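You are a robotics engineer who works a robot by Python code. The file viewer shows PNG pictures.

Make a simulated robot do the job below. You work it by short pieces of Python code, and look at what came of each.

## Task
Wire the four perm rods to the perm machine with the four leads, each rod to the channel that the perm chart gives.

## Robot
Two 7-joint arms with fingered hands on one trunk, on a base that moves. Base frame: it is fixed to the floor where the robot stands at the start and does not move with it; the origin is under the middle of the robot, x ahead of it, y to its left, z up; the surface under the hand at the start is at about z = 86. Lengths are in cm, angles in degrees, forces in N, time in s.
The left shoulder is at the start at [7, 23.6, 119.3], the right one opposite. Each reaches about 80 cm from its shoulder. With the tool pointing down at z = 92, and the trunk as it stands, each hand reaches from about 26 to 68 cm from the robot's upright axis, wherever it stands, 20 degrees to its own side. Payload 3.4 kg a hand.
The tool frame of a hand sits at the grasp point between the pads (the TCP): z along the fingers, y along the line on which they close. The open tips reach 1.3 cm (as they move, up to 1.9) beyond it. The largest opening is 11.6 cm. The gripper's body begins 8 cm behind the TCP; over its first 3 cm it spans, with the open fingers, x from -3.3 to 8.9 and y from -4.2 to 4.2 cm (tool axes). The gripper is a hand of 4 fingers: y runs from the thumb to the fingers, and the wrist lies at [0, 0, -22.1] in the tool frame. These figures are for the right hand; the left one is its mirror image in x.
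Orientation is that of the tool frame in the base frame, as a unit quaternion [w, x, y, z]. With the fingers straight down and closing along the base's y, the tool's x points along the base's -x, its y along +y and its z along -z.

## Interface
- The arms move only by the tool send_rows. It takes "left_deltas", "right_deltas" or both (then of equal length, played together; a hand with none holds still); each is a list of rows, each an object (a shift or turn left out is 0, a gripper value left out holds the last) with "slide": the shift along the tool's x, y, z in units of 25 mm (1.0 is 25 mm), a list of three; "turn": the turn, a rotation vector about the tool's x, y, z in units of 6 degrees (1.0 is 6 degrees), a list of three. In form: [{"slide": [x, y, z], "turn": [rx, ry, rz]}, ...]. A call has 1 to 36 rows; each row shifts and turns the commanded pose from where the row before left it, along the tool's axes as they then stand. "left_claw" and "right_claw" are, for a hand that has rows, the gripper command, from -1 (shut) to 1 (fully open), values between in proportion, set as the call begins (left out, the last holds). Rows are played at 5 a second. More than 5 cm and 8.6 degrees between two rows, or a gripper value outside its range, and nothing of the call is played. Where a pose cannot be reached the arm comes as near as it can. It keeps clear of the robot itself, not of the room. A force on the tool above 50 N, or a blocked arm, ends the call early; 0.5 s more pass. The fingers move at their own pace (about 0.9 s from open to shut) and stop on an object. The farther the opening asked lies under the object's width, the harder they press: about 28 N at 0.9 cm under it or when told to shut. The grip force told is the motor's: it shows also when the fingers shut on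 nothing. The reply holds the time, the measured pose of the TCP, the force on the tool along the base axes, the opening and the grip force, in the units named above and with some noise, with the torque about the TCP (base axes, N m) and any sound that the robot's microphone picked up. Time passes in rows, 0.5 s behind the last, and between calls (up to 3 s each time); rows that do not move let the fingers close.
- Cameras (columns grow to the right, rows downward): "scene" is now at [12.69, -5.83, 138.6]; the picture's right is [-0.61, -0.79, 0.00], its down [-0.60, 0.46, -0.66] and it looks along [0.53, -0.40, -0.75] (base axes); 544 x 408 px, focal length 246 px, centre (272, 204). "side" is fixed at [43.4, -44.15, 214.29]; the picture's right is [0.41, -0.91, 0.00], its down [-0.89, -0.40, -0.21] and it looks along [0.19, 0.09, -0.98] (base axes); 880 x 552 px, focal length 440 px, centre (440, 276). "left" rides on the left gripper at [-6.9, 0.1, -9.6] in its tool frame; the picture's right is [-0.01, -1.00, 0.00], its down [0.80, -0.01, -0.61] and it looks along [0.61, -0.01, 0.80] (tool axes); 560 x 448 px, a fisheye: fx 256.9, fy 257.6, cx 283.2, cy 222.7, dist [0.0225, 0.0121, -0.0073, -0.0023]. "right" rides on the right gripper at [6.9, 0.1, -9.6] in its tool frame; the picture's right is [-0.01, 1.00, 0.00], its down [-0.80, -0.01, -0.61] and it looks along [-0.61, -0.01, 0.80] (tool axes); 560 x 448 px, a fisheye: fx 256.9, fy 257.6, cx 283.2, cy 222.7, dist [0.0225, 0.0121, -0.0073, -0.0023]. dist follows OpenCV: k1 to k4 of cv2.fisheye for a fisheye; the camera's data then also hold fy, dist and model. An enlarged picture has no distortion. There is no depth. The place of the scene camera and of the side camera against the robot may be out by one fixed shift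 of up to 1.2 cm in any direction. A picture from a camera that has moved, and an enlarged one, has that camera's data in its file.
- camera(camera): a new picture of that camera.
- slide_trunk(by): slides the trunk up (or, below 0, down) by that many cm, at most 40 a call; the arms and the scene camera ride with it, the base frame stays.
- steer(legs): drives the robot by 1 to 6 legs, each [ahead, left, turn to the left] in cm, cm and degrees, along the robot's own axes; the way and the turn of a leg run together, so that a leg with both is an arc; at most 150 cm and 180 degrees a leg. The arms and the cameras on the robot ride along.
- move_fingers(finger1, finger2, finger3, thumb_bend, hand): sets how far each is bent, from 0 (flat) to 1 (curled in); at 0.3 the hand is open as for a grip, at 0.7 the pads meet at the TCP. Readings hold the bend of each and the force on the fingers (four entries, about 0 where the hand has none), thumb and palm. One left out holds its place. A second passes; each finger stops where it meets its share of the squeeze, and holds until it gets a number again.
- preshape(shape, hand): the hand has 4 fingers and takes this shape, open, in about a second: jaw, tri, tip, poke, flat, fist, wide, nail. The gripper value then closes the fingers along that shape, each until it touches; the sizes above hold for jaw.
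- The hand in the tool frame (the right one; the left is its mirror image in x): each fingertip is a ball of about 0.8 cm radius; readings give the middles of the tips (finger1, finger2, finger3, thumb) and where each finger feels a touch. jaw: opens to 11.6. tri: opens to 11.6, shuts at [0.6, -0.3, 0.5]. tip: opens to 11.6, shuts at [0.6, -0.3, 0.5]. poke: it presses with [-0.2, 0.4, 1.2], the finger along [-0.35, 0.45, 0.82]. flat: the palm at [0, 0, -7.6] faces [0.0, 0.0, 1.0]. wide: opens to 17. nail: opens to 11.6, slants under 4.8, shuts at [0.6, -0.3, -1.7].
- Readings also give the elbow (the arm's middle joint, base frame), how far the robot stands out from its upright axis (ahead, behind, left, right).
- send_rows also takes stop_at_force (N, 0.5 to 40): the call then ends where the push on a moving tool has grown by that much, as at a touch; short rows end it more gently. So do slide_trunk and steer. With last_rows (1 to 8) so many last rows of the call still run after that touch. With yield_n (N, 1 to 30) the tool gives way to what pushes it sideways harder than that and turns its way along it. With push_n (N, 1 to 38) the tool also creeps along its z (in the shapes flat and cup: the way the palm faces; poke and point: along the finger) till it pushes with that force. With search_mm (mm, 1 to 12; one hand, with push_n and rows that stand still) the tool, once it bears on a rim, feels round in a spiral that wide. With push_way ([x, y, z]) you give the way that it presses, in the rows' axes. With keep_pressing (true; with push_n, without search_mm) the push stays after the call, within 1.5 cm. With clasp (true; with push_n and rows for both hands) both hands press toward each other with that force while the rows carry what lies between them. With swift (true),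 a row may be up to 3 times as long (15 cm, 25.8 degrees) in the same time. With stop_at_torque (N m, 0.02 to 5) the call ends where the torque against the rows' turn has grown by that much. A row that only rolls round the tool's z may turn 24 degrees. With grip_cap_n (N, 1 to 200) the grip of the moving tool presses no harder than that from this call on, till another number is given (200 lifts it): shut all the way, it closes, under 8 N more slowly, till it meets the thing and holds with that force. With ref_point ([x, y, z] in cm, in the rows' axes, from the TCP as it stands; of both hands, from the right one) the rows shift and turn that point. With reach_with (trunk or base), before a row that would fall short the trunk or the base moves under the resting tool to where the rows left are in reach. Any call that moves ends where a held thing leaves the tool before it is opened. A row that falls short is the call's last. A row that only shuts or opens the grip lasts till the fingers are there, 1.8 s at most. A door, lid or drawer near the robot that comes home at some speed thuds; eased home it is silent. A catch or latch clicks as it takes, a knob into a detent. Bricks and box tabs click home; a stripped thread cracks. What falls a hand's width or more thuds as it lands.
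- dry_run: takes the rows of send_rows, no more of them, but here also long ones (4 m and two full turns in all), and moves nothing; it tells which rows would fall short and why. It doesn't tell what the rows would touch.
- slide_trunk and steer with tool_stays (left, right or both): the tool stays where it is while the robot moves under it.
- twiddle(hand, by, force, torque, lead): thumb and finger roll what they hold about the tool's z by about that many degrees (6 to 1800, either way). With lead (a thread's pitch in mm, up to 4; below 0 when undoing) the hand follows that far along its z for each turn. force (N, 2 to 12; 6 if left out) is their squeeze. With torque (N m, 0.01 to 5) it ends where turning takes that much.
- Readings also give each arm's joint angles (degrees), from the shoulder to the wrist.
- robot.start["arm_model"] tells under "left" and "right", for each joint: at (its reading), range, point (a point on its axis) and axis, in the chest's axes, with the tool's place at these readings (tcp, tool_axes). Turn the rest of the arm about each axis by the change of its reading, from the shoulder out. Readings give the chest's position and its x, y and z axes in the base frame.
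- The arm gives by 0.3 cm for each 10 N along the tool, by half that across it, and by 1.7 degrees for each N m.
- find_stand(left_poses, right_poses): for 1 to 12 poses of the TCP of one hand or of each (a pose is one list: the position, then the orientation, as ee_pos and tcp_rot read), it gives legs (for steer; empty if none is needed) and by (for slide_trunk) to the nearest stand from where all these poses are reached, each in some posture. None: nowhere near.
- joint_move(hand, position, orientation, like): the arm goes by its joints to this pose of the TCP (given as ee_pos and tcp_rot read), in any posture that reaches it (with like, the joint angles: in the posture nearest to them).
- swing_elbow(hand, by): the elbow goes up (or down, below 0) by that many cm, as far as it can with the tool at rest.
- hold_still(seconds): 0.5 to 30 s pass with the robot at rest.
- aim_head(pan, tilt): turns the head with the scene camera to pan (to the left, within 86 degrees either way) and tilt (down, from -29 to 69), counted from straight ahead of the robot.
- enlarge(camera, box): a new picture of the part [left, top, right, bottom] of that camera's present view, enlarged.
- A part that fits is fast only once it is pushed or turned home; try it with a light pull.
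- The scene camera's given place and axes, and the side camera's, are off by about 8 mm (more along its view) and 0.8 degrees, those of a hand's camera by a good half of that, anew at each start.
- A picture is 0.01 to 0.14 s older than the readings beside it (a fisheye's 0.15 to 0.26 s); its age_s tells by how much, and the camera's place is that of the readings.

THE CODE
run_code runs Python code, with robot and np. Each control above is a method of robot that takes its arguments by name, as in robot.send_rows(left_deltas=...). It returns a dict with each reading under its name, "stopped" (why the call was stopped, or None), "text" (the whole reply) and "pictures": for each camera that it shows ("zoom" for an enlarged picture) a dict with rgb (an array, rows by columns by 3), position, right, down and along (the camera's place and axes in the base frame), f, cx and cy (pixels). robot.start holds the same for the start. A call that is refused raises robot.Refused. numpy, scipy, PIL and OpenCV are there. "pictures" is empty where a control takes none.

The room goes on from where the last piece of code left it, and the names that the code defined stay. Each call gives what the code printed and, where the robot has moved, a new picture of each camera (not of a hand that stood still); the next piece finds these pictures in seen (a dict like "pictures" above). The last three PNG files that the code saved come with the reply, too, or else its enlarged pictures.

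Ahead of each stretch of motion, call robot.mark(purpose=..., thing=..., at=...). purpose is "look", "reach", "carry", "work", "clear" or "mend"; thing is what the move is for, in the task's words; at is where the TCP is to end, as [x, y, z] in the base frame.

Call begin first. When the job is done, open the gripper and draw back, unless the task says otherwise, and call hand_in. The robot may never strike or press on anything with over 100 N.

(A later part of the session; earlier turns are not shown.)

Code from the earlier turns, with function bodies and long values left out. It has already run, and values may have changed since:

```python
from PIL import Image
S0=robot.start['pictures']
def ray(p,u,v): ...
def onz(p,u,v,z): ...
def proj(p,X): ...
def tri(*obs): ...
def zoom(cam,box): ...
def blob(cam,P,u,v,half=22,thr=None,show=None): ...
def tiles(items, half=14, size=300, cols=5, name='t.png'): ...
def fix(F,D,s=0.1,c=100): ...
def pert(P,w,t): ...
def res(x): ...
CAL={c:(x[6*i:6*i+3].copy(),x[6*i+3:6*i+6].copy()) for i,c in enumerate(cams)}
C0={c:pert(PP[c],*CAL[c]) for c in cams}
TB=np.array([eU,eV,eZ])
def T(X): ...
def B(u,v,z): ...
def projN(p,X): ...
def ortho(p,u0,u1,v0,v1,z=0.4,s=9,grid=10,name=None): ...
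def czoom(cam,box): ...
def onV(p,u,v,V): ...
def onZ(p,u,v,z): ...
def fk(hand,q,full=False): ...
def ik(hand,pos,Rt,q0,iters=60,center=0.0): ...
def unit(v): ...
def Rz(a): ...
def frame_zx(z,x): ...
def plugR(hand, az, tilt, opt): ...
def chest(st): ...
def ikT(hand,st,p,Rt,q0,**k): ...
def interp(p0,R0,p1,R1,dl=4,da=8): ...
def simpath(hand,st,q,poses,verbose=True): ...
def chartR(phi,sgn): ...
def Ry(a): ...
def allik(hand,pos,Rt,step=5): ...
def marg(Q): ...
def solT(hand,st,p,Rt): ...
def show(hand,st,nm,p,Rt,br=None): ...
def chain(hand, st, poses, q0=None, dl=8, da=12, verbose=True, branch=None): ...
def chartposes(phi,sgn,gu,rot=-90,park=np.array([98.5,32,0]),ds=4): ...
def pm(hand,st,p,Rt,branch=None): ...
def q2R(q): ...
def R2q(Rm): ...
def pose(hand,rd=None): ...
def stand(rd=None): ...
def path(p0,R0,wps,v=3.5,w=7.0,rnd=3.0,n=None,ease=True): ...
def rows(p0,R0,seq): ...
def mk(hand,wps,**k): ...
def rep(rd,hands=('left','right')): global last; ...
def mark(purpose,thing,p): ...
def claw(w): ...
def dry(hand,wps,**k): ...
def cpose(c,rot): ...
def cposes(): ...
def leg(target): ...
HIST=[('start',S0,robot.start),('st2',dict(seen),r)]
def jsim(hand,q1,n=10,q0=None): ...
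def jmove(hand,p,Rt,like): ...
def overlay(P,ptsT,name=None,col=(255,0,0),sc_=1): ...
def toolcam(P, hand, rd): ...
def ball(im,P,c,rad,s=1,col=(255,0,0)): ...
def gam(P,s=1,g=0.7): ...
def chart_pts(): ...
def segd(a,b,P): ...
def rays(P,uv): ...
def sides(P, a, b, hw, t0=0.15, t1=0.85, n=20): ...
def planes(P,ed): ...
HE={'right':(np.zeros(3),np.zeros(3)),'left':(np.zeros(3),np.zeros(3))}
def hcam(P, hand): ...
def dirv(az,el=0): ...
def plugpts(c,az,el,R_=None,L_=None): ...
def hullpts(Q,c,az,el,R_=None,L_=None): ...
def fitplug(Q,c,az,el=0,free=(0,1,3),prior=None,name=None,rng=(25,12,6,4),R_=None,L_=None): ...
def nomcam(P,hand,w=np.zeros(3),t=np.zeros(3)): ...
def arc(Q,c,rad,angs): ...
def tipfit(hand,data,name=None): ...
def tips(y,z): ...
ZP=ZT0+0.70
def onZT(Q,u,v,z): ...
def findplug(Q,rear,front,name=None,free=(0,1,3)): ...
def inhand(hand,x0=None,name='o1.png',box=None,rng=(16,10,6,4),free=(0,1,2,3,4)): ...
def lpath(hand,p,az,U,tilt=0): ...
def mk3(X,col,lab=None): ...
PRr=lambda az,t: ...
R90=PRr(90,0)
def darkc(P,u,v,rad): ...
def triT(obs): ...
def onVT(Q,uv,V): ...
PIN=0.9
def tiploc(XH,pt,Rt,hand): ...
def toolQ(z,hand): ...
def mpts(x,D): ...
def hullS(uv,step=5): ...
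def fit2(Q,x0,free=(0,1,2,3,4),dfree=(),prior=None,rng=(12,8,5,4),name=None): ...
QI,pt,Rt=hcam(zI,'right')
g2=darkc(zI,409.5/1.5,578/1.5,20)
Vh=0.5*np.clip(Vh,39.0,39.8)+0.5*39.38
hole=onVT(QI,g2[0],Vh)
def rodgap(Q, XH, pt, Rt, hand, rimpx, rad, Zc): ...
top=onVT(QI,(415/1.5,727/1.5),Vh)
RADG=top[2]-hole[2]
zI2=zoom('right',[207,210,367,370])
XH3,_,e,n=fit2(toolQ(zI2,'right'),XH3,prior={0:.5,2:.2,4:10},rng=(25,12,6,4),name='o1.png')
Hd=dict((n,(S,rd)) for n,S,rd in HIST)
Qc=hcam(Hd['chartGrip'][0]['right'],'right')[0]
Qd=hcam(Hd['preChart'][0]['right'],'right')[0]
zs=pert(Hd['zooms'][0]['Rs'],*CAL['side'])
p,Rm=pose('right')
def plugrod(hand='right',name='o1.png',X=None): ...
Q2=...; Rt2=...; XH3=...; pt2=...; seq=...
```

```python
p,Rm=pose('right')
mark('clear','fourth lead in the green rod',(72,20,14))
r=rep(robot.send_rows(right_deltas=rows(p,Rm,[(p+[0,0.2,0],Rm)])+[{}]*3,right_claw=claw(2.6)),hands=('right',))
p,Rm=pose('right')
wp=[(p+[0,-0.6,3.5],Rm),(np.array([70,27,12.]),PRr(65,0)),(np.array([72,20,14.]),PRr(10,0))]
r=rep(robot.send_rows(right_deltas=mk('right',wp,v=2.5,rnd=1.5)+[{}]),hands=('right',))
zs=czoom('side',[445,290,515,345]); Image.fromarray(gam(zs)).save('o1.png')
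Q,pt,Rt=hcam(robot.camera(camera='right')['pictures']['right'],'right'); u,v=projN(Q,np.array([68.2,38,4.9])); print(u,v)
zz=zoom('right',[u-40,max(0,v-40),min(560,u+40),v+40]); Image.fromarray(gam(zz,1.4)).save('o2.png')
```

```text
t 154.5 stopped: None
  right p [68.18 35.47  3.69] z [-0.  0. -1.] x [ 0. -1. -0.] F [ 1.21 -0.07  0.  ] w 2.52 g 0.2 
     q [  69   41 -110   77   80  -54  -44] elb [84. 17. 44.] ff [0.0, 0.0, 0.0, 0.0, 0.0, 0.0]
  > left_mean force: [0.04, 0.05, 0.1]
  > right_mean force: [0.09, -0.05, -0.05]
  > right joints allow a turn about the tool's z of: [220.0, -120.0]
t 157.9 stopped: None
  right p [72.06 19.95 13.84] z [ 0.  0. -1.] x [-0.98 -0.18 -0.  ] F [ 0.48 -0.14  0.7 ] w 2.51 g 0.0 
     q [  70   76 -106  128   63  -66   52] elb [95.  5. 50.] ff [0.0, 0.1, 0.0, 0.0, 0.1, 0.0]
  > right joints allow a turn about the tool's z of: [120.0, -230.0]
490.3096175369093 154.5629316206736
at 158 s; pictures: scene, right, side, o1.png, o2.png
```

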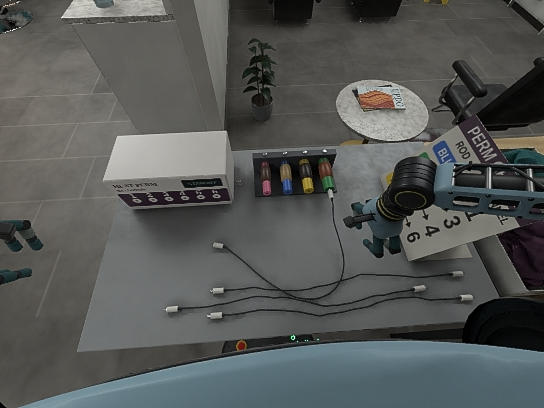

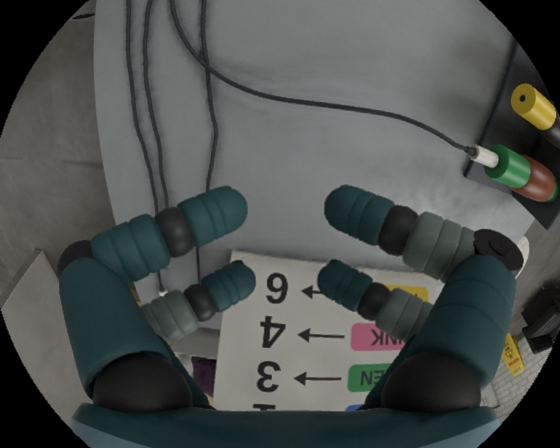

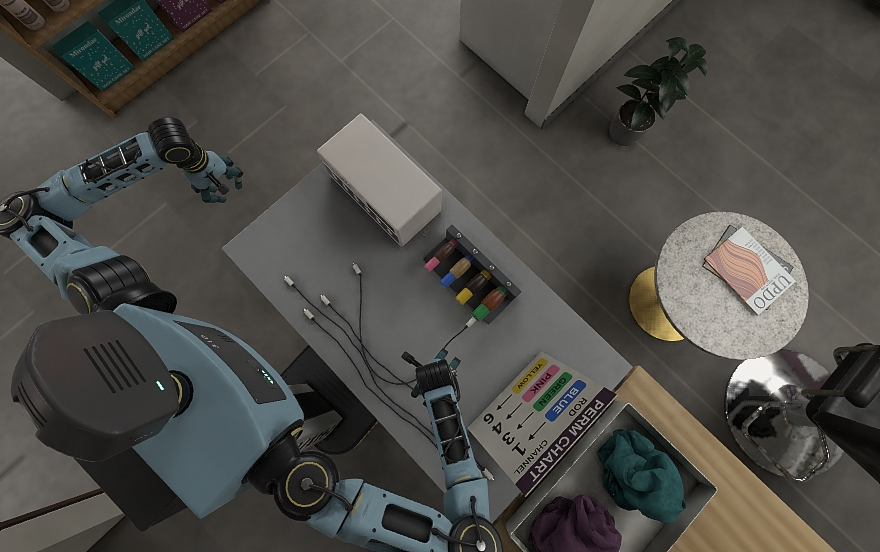

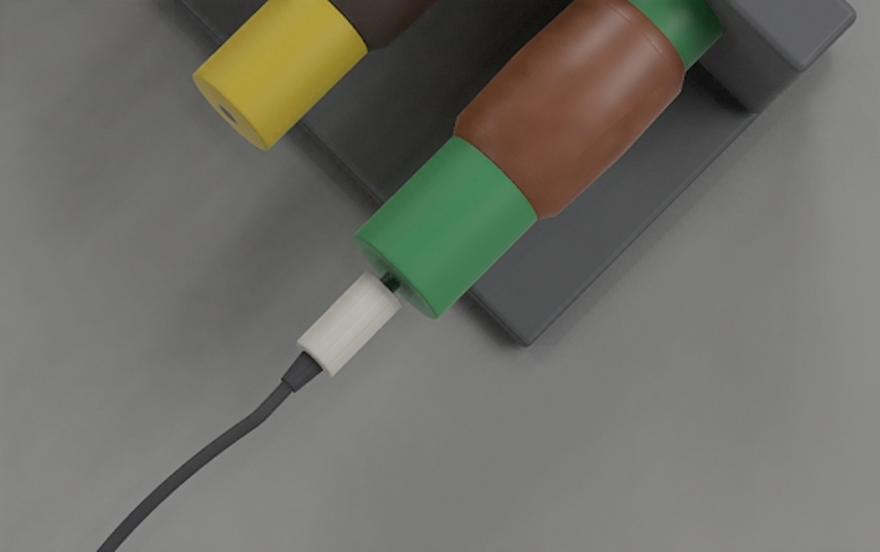

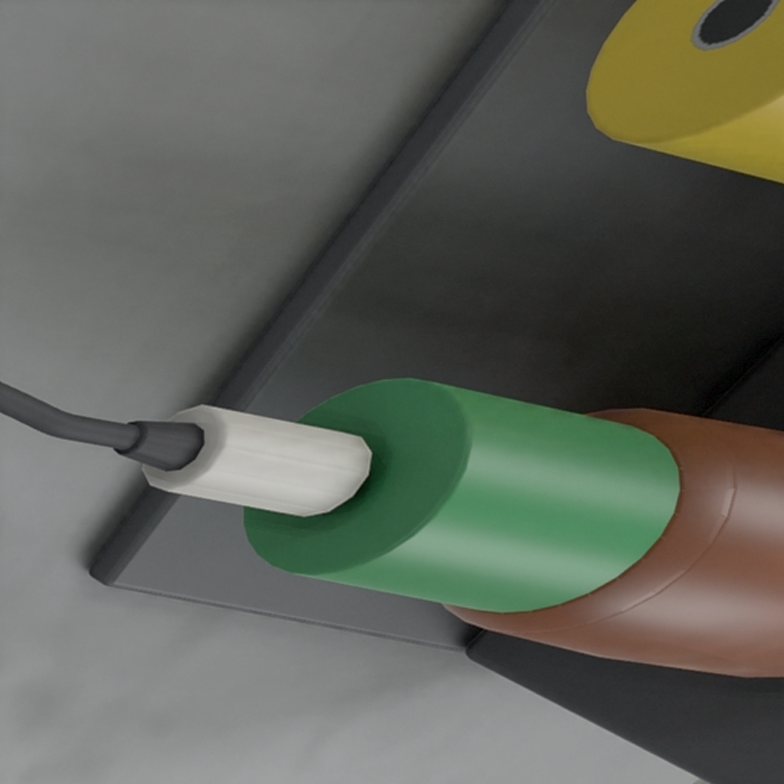

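```python
def orthoz(cam,c,z,half=3.2,s=110,P=None):
    P=P or (C0['side'] if cam=='side' else None); u,v=proj(P,B(c[0],c[1],z)); zz=czoom(cam,[u-30,v-20,u+30,v+20])
    return ortho(zz,c[0]-half,c[0]+half,c[1]-half,c[1]+half,z=z,s=s,grid=1)
a=orthoz('side',(68.2,37.3),4.85); b=orthoz('side',(22.0,8.0),0.06)
Image.fromarray(np.hstack([a,b])).save('o1.png')
```

```text
Traceback (most recent call last):
  File "code87", line 6, in <module>
    Image.fromarray(np.hstack([a,b])).save('o1.png')
                    ~~~~~~~~~^^^^^^^
ValueError: all the input array dimensions except for the concatenation axis must match exactly, but along dimension 0, the array at index 0 has size 704 and the array at index 1 has size 703
at 158 s; pictures: 287_zoom.png, 288_zoom.png
```

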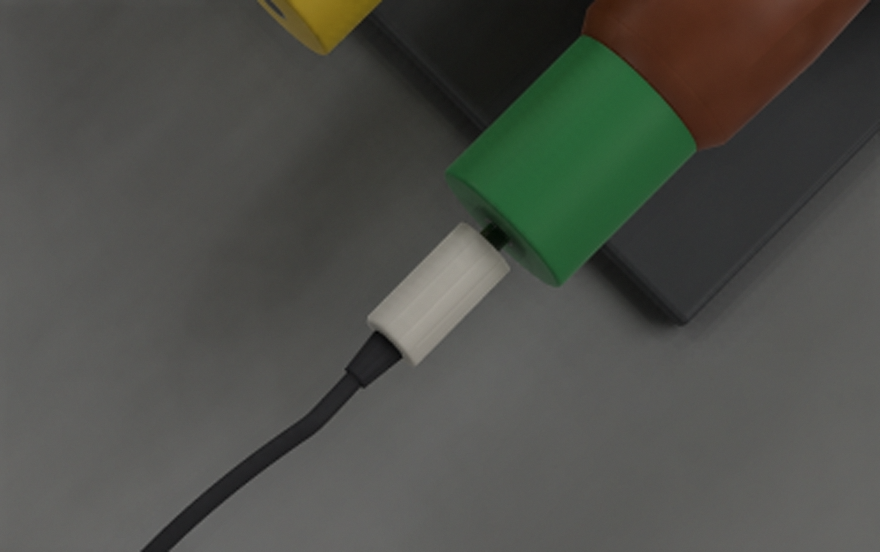

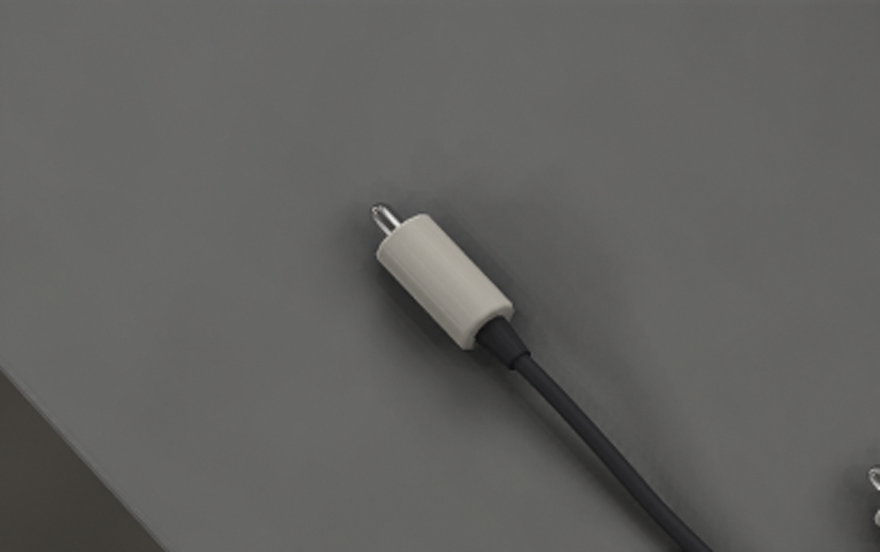

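```python
c=orthoz('side',(99.9,11.8),0.06) 
Image.fromarray(np.hstack([a[:700,:700],b[:700,:700]])).save('o1.png')
```

```text
at 158 s; pictures: o1.png
```

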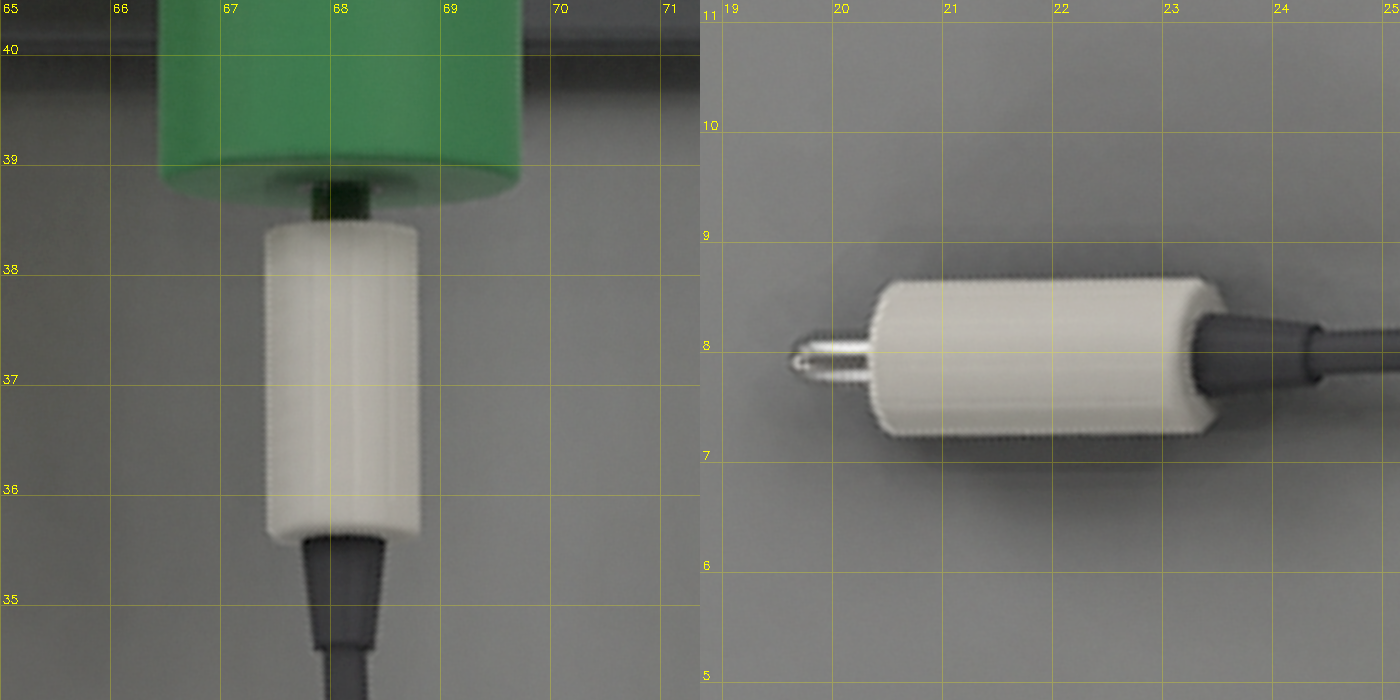

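```python
HG=np.array([68.19,39.4,4.83])
tg=np.array([68.2,35.5,3.1])
mark('mend','fourth lead in the green rod',tg+[0,0.4,0])
wp=[(np.array([69.5,31,10.]),PRr(72,0)),(tg+[0,0,3.5],R90),(tg,R90)]
r=rep(robot.send_rows(right_deltas=mk('right',wp,v=2.2,rnd=1.2)+[{},{}]),hands=('right',))
XH3,Q2,pt2,Rt2=plugrod(X=np.array([2.05,0,1.73,0,0]))
```

```text
t 161.3 stopped: None
  right p [68.22 35.53  3.14] z [ 0.  0. -1.] x [-0. -1.  0.] F [ 0.41  0.05 -1.  ] w 2.51 g 0.1 
     q [  68   40 -109   75   80  -54  -44] elb [84. 17. 43.] ff [0.1, 0.0, 0.0, 0.1, 0.0, 0.1]
  > left_mean force: [0.01, -0.47, 0.17]
  > right_mean force: [0.25, -0.18, -0.54]
  > right joints allow a turn about the tool's z of: [220.0, -120.0]
in hand [ 1.94  0.01  1.55  0.88 -1.11] 0.28 [87, 60] tcp [68.17 35.62  3.07] tip [68.14 39.95  4.57]
at 161 s; pictures: scene, right, side, o1.png
```

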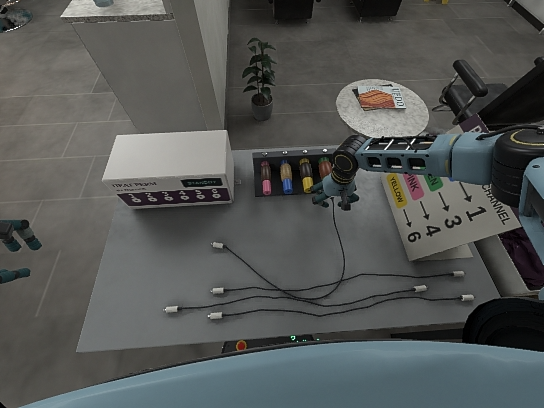

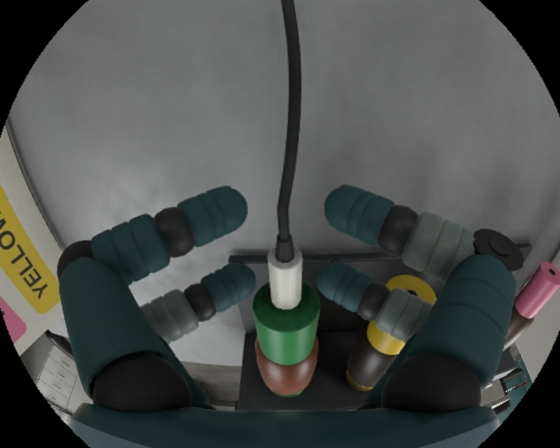

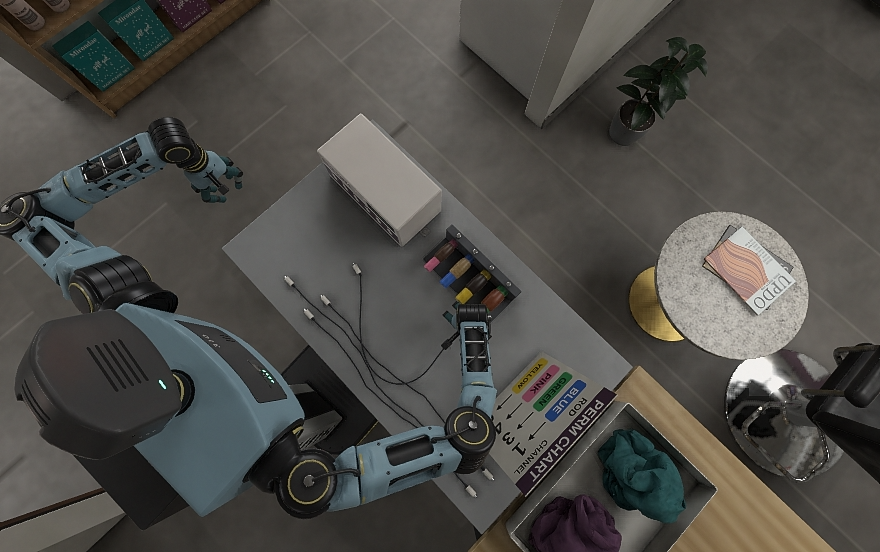

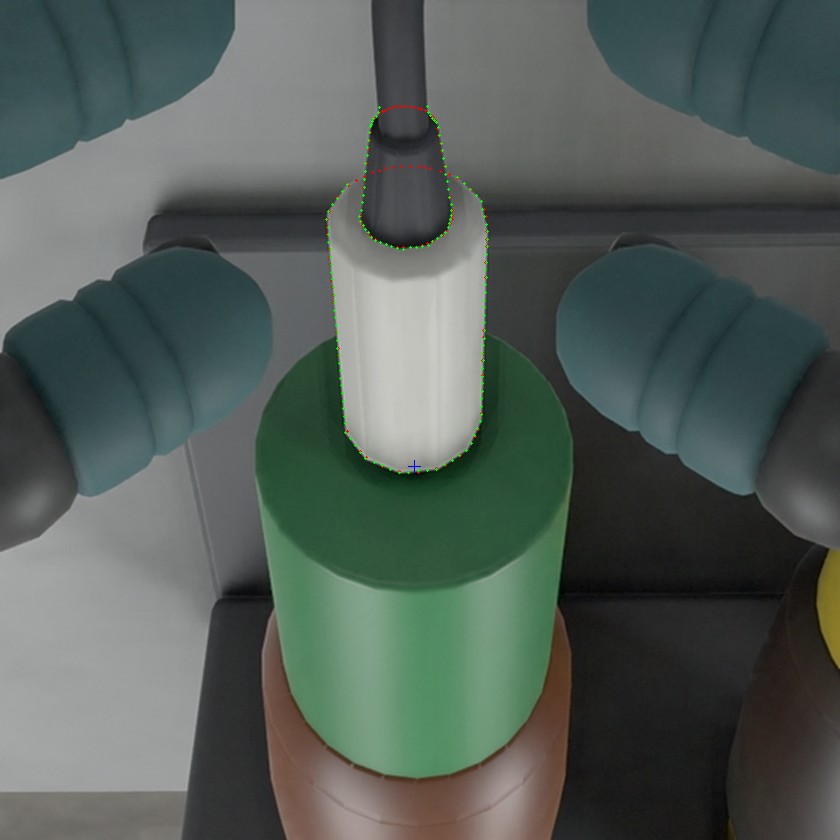

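```python
p,Rm=pose('right')
r=rep(robot.send_rows(right_deltas=rows(p,Rm,[(p+[0,-0.1,-0.18],Rm)])+[{}]*6,right_claw=claw(0.5),grip_cap_n=16),hands=('right',))
XH3,Q2,pt2,Rt2=plugrod(X=XH3+[0.1,0,0.18,0,0],name='o2.png')
p,Rm=pose('right')
seq=[(p+np.array([0,0.13*i,0]),Rm) for i in range(1,14)]
r=rep(robot.send_rows(right_deltas=rows(p,Rm,seq),stop_at_force=19),hands=('right',))
XH3,Q2,pt2,Rt2=plugrod(X=XH3,name='o1.png')
```

```text
t 163.3 stopped: None
  right p [68.14 35.46  2.93] z [ 0.  0. -1.] x [-0. -1.  0.] F [0.15 0.17 0.2 ] w 0.72 g 7.9 
     q [  67   40 -109   75   80  -54  -44] elb [84. 16. 43.] ff [0.0, 10.8, 11.0, 0.0, 0.0, 0.0]
  > left_mean force: [0.0, -0.18, 0.1]
  > right_mean force: [-0.39, 0.0, 0.0]
  > right_touch: [-, [-1.94, 0.73, -1.95], [-1.9, -0.76, -1.96], -]
  > right joints allow a turn about the tool's z of: [220.0, -120.0]
in hand [ 1.98  0.    2.02  0.9  -2.64] 0.29 [47, 58] tcp [68.16 35.52  2.87] tip [68.14 39.89  4.79]
t 166.6 stopped: None
  right p [68.29 36.47  2.62] z [-0.  0. -1.] x [-0. -1. -0.] F [ -0.63 -11.4    0.9 ] w 0.6 g 4.2 
     q [  67   37 -109   70   82  -53  -47] elb [83. 17. 43.] ff [0.0, 6.9, 6.9, 0.0, 0.1, 0.0]
  > right_touch: [-, [-1.88, 0.77, -1.72], [-1.88, -0.58, -1.75], -]
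  > right joints allow a turn about the tool's z of: [220.0, -120.0]
  > heard: snap
in hand [ 0.89  0.02  2.58  0.18 -9.56] 0.83 [37, 34] tcp [68.2  36.53  2.67] tip [68.17 39.78  4.86]
at 167 s; pictures: scene, right, side, o2.png, o1.png
```

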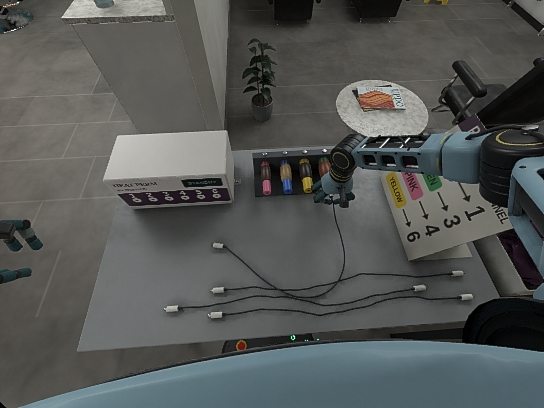

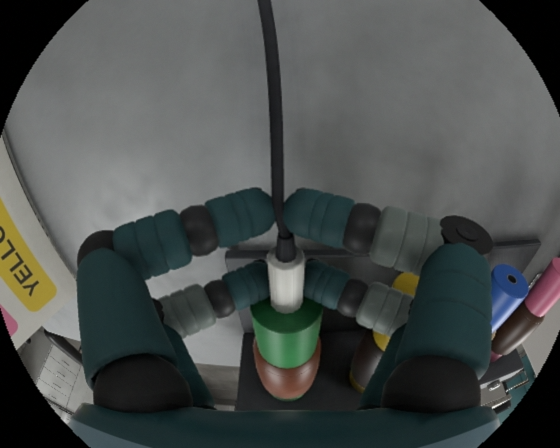

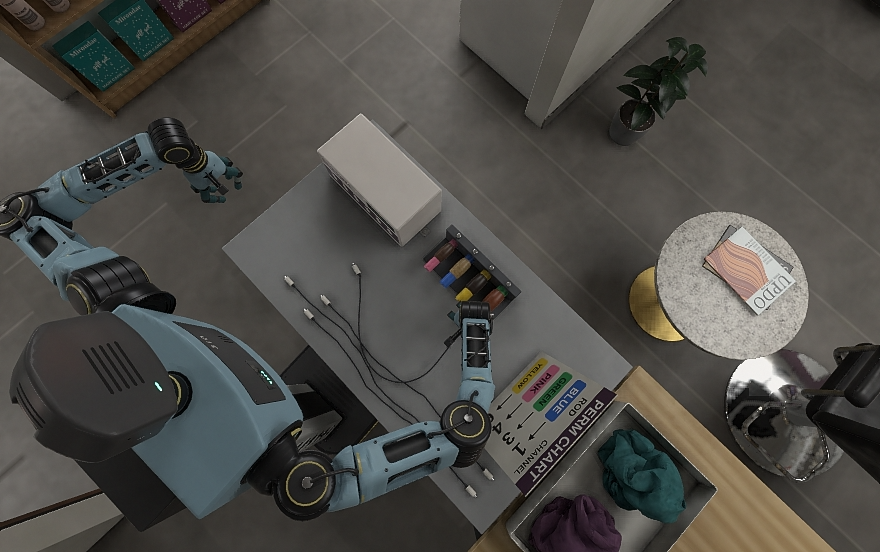

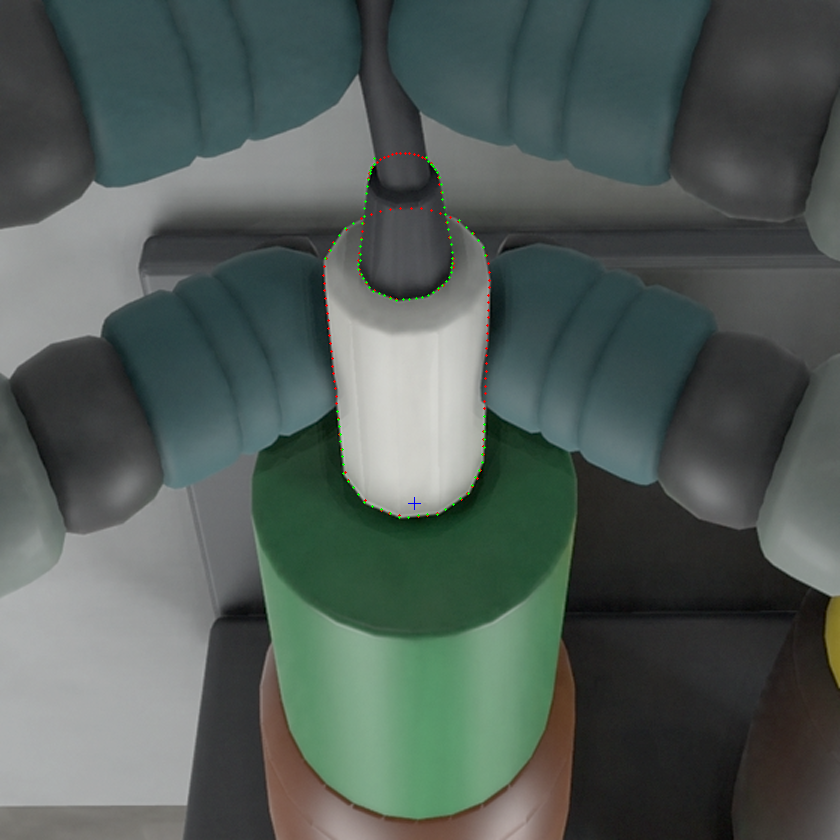

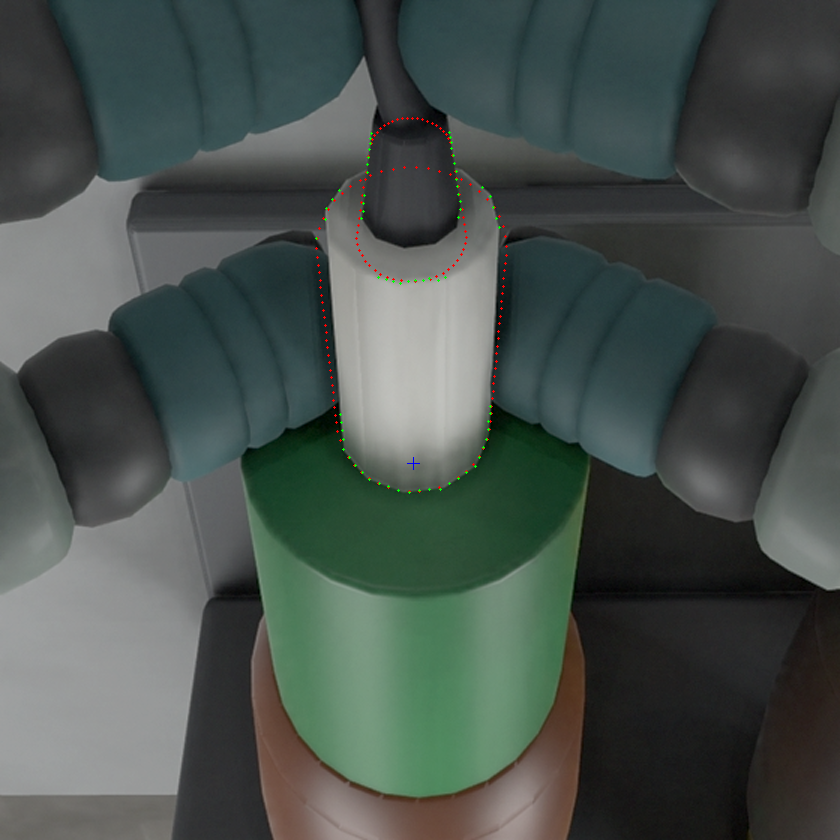

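```python
p,Rm=pose('right')
mark('clear','fourth lead in the green rod',(74,20,14))
r=rep(robot.send_rows(right_deltas=rows(p,Rm,[(p+[0,-0.25,0.05],Rm),(p+[0,-0.6,0.1],Rm)])+[{}]*2,right_claw=claw(2.6)),hands=('right',))
p,Rm=pose('right')
wp=[(p+[0,-0.8,3.8],Rm),(np.array([71,27,12.]),PRr(65,0)),(np.array([74,20,14.]),PRr(10,0))]
r=rep(robot.send_rows(right_deltas=mk('right',wp,v=2.5,rnd=1.5)),hands=('right',))
Image.fromarray(orthoz('side',(68.2,37.3),4.85)).save('o1.png')
zs=czoom('side',[270,230,470,420]); ortho(zs,10,75,0,42,z=0,s=16,grid=5,name='o2.png');
```

```text
t 167.8 stopped: None
  right p [68.08 36.35  2.97] z [-0.  0. -1.] x [-0. -1. -0.] F [-0.38  0.71  0.5 ] w 2.62 g 0.0 
     q [  68   38 -109   72   82  -53  -46] elb [83. 16. 44.] ff [0.0, 0.0, 0.0, 0.0, 0.1, 0.0]
  > left_mean force: [-0.17, -0.14, -0.02]
  > right_mean force: [-0.39, 0.28, 0.38]
  > right joints allow a turn about the tool's z of: [220.0, -120.0]
t 171.4 stopped: None
  right p [74.09 20.12 13.95] z [-0. -0. -1.] x [-0.98 -0.17  0.  ] F [ 0.14  0.48 -0.5 ] w 2.63 g 0.0 
     q [  72   80 -107  127   65  -65   48] elb [95.  3. 50.] ff [0.0, 0.1, 0.0, 0.1, 0.0, 0.0]
  > right joints allow a turn about the tool's z of: [120.0, -220.0]
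at 171 s; pictures: scene, right, side, o1.png, o2.png
```

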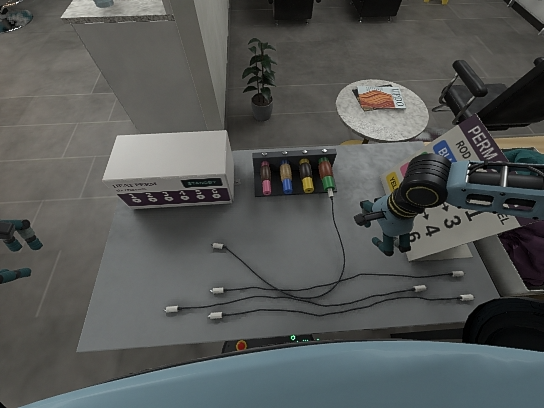

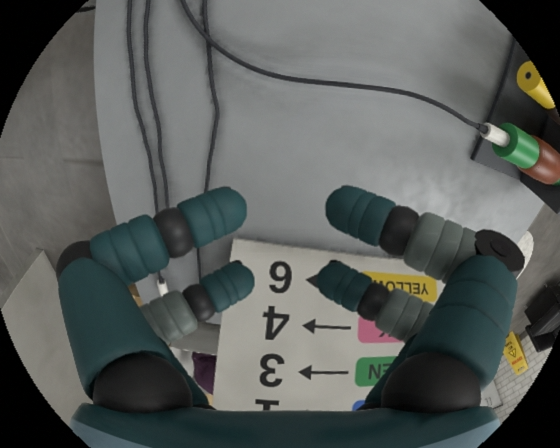

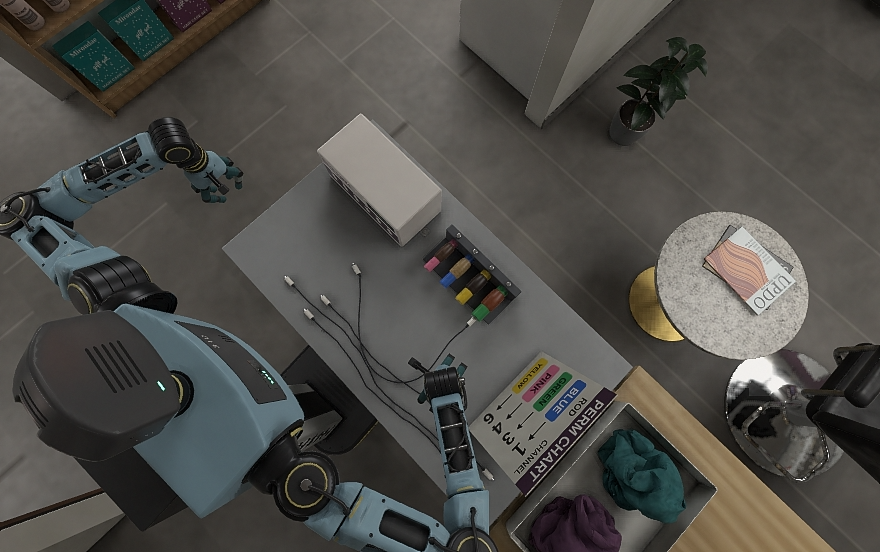

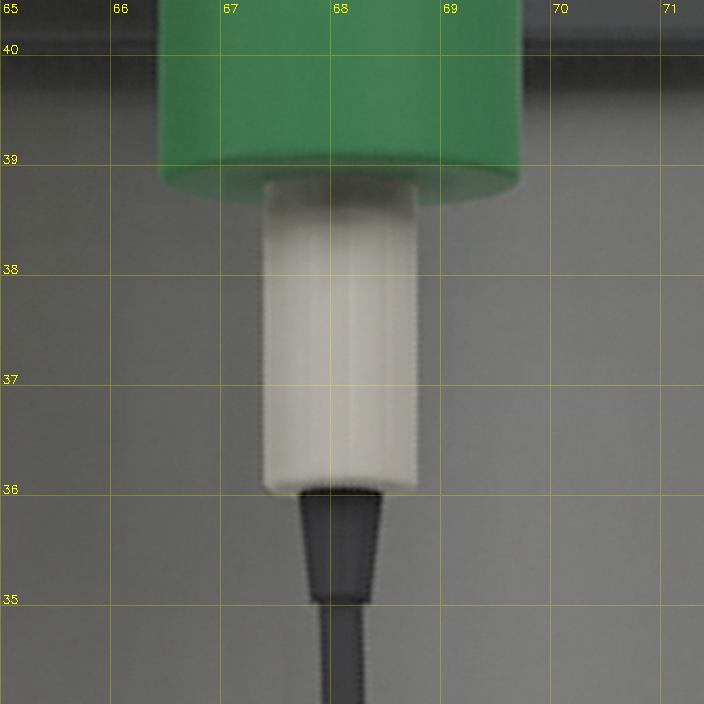

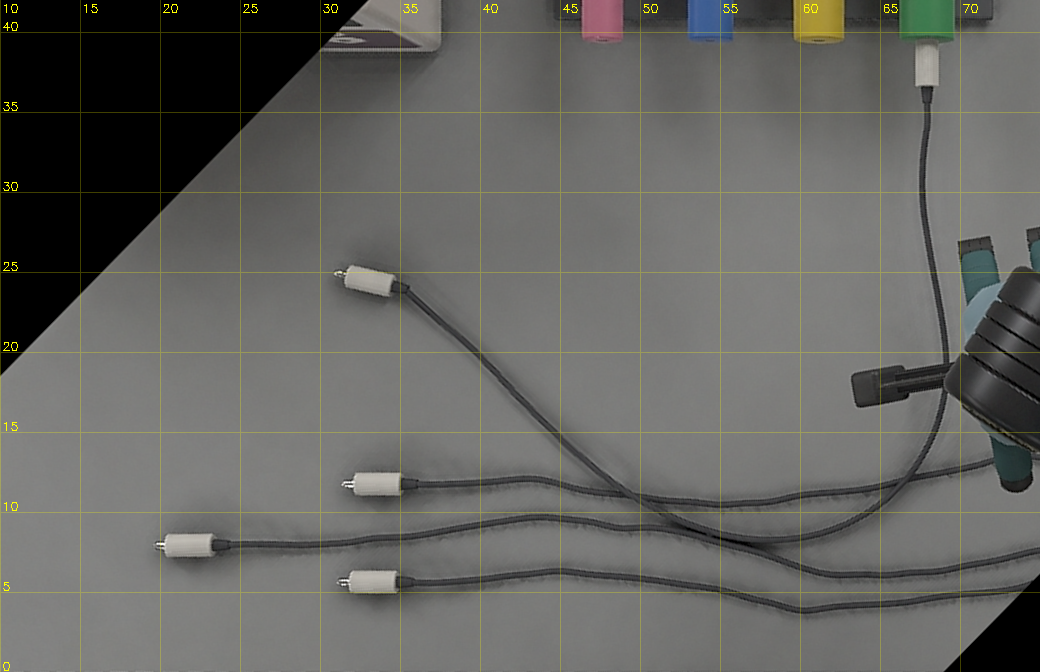

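```python
PL=3.0; OFF=np.array([0,0.55,0])
def hover(hand,c,az,fwd,via=(),w=2.8,h=2.2,thing='lead',v=3.2):
    Rt=plugR(hand,az,0,1); t=np.r_[c[:2],0]-dirv(az)*fwd
    mark('reach',thing,t+[0,0,-1.45])
    rw=mk(hand,list(via)+[(t+[0,0,h+3],Rt),(t+[0,0,h],Rt)],v=v,rnd=2.5)+[{},{}]
    d=robot.dry_run(**{hand+'_deltas':rw})
    if 'every row is in reach' not in d['text']: print(d['text']); return None
    rep(robot.send_rows(**{hand+'_deltas':rw,hand+'_claw':claw(w)}),hands=(hand,))
    return look(hand,c,az)
def look(hand,c,az,name='o1.png'):
    z=zoom(hand,[197,135,377,315]); Q,pt,Rt=hcam(z,hand); best=None
    for dx in (-0.5,0,0.5):
        for dy in (-0.4,0,0.4):
            c0=np.r_[c[:2],ZP]+dirv(az)*dx+dirv(az+90)*dy
            try: x,_,e,n=fit2(Q,np.r_[c0,az,0],free=(0,1,3),rng=(22,12,6,4))
            except Exception: continue
            s=sum(n)/(0.3+e)
            if best is None or s>best[0]: best=(s,x)
    x,_,e,n=fit2(Q,best[1],free=(0,1,3),rng=(5,4),name=name); print('plug',x,round(e,2),n,'tcp(pic)',pt); return x
r=rep(robot.preshape(shape='nail',hand='left'),hands=())
xp=hover('left',np.array([33.0,24.5,0])+OFF,166,2.35,thing='fourth lead, machine end',w=3.0)
```

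```text
t 172.3 stopped: None
t 177.1 stopped: None
  left p [35.44 24.31  2.02] z [ 0.  0. -1.] x [-0.97  0.24 -0.  ] F [-0.67 -0.48  0.1 ] w 2.99 g 0.1 
     q [ 21  19 -54  87  28 -86  30] elb [15.  2. 29.] ff [0.1, 0.1, 0.0, 0.1, 0.0, 0.1]
  > left_mean force: [0.31, -0.06, -0.43]
  > right_mean force: [-0.12, -0.06, -0.14]
  > left joints allow a turn about the tool's z of: [230.0, -160.0]
plug [ 33.12  24.67   0.06 166.98   0.  ] 0.45 [79, 47] tcp(pic) [35.35 24.3   2.08]
at 177 s; pictures: scene, left, side, o1.png
```

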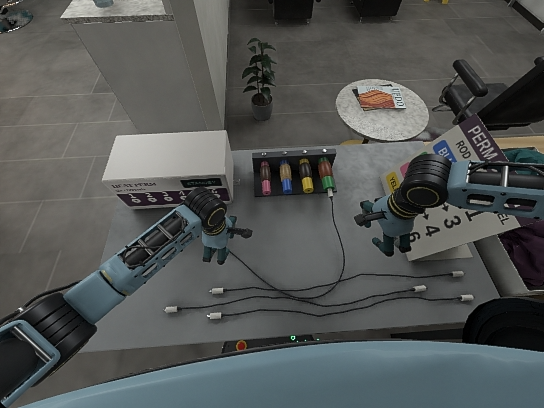

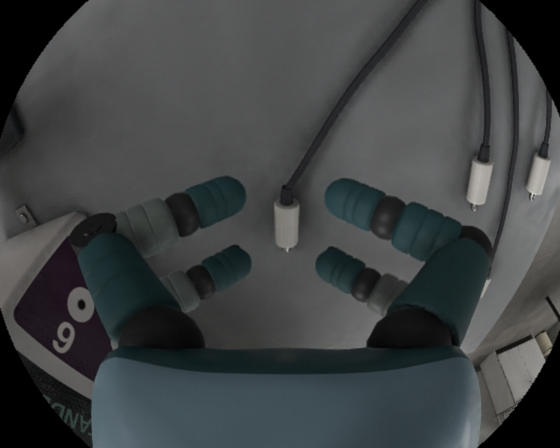

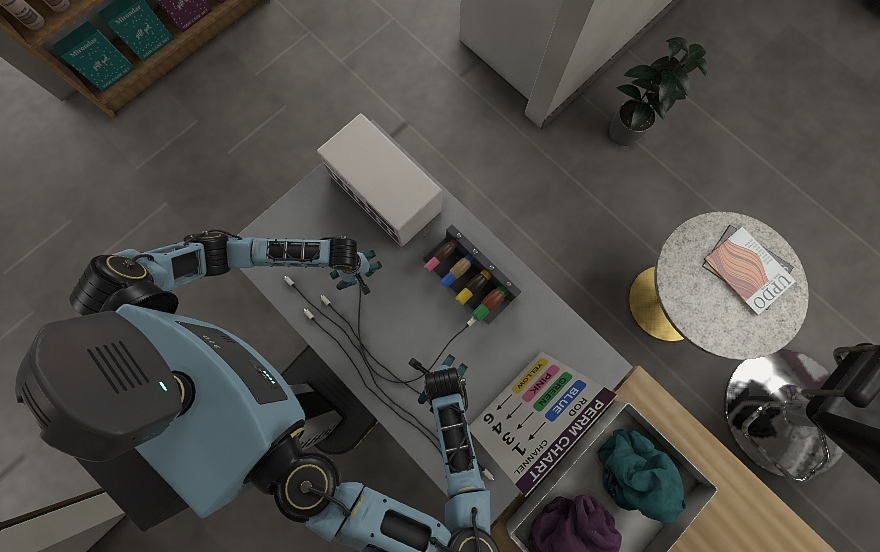

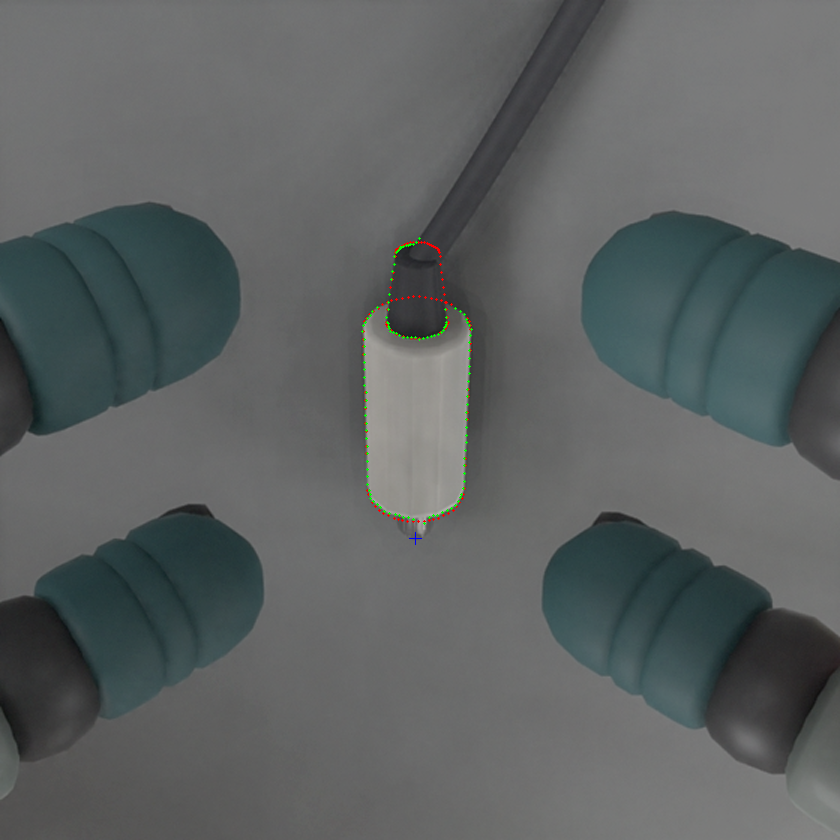

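```python
zl=zoom('left',[197,135,377,315]); Hd=dict((n,(S,rd)) for n,S,rd in HIST)
xl=tipfit('left',[(S0['left'],tips(6.6,.5),-110,-10),(Hd['aboveD'][0]['left'],tips(2.42,.42),-70,25),(Hd['st2'][0]['left'],tips(2.42,.42),-70,25),(zl,tips(2.3,-1.72),-55,45),(zl,tips(2.3,-1.72),-50,40)])
HE['left']=(xl[:3],xl[3:6]); xp=look('left',xp,xp[3])
def descend(hand,xp,fwd):
    Q,pt,Rt=hcam(zoom(hand,[197,135,377,315]),hand); p,Rm=pose(hand)
    Rn=plugR(hand,xp[3],0,1); t=np.r_[xp[:2],0]-dirv(xp[3])*fwd; t[:2]+=(p-pt)[:2]
    rep(robot.send_rows(**{hand+'_deltas':mk(hand,[(t+[0,0,0.9],Rn),(t+[0,0,-1.05],Rn)],v=1.1,rnd=0.4)}),hands=())
    rd=rep(robot.send_rows(**{hand+'_deltas':[{}]*5,'push_n':3}),hands=(hand,))
    z=zoom(hand,[207,180,367,340]); x,D,e,n=fit2(toolQ(z,hand),[fwd,0,1.49,0,0],free=(0,1,3),dfree=('R','L','r0','r1','l'),rng=(20,12,6,4),name='o2.png'); print('at table',x,{k:round(float(v),2) for k,v in D.items()},round(e,2),n)
    return x,D
x,D=descend('left',xp,2.35)
```

```text
left rot [-0.02  0.2  -0.46] t [-0.17  0.06 -0.48] rad 0.7867827444793251 rms 0.027889809774355498
plug [ 33.11  24.67   0.06 167.06   0.  ] 0.48 [79, 48] tcp(pic) [35.35 24.3   2.08]
t 178.5 stopped: None
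  > left joints allow a turn about the tool's z of: [230.0, -160.0]
t 179.7 stopped: None
  left p [35.37 24.29 -1.43] z [-0.01  0.   -1.  ] x [-0.97  0.23  0.01] F [-0.81  0.44 -0.5 ] w 2.99 g 0.1 
     q [ 21  16 -55  80  26 -80  30] elb [16.  2. 29.] ff [0.1, 0.0, 0.1, 0.0, 0.0, 0.0]
  > left_mean force: [0.24, -0.29, -0.29]
  > right_mean force: [-0.04, 0.01, 0.08]
  > left joints allow a turn about the tool's z of: [230.0, -160.0]
at table [1.97 0.07 1.49 0.23 0.  ] {'R': 0.69, 'L': 2.88, 'r0': 0.39, 'r1': 0.28, 'l': 0.96, 'bv': 0.1} 0.26 [84, 43]
at 180 s; pictures: scene, left, side, o1.png, o2.png
```

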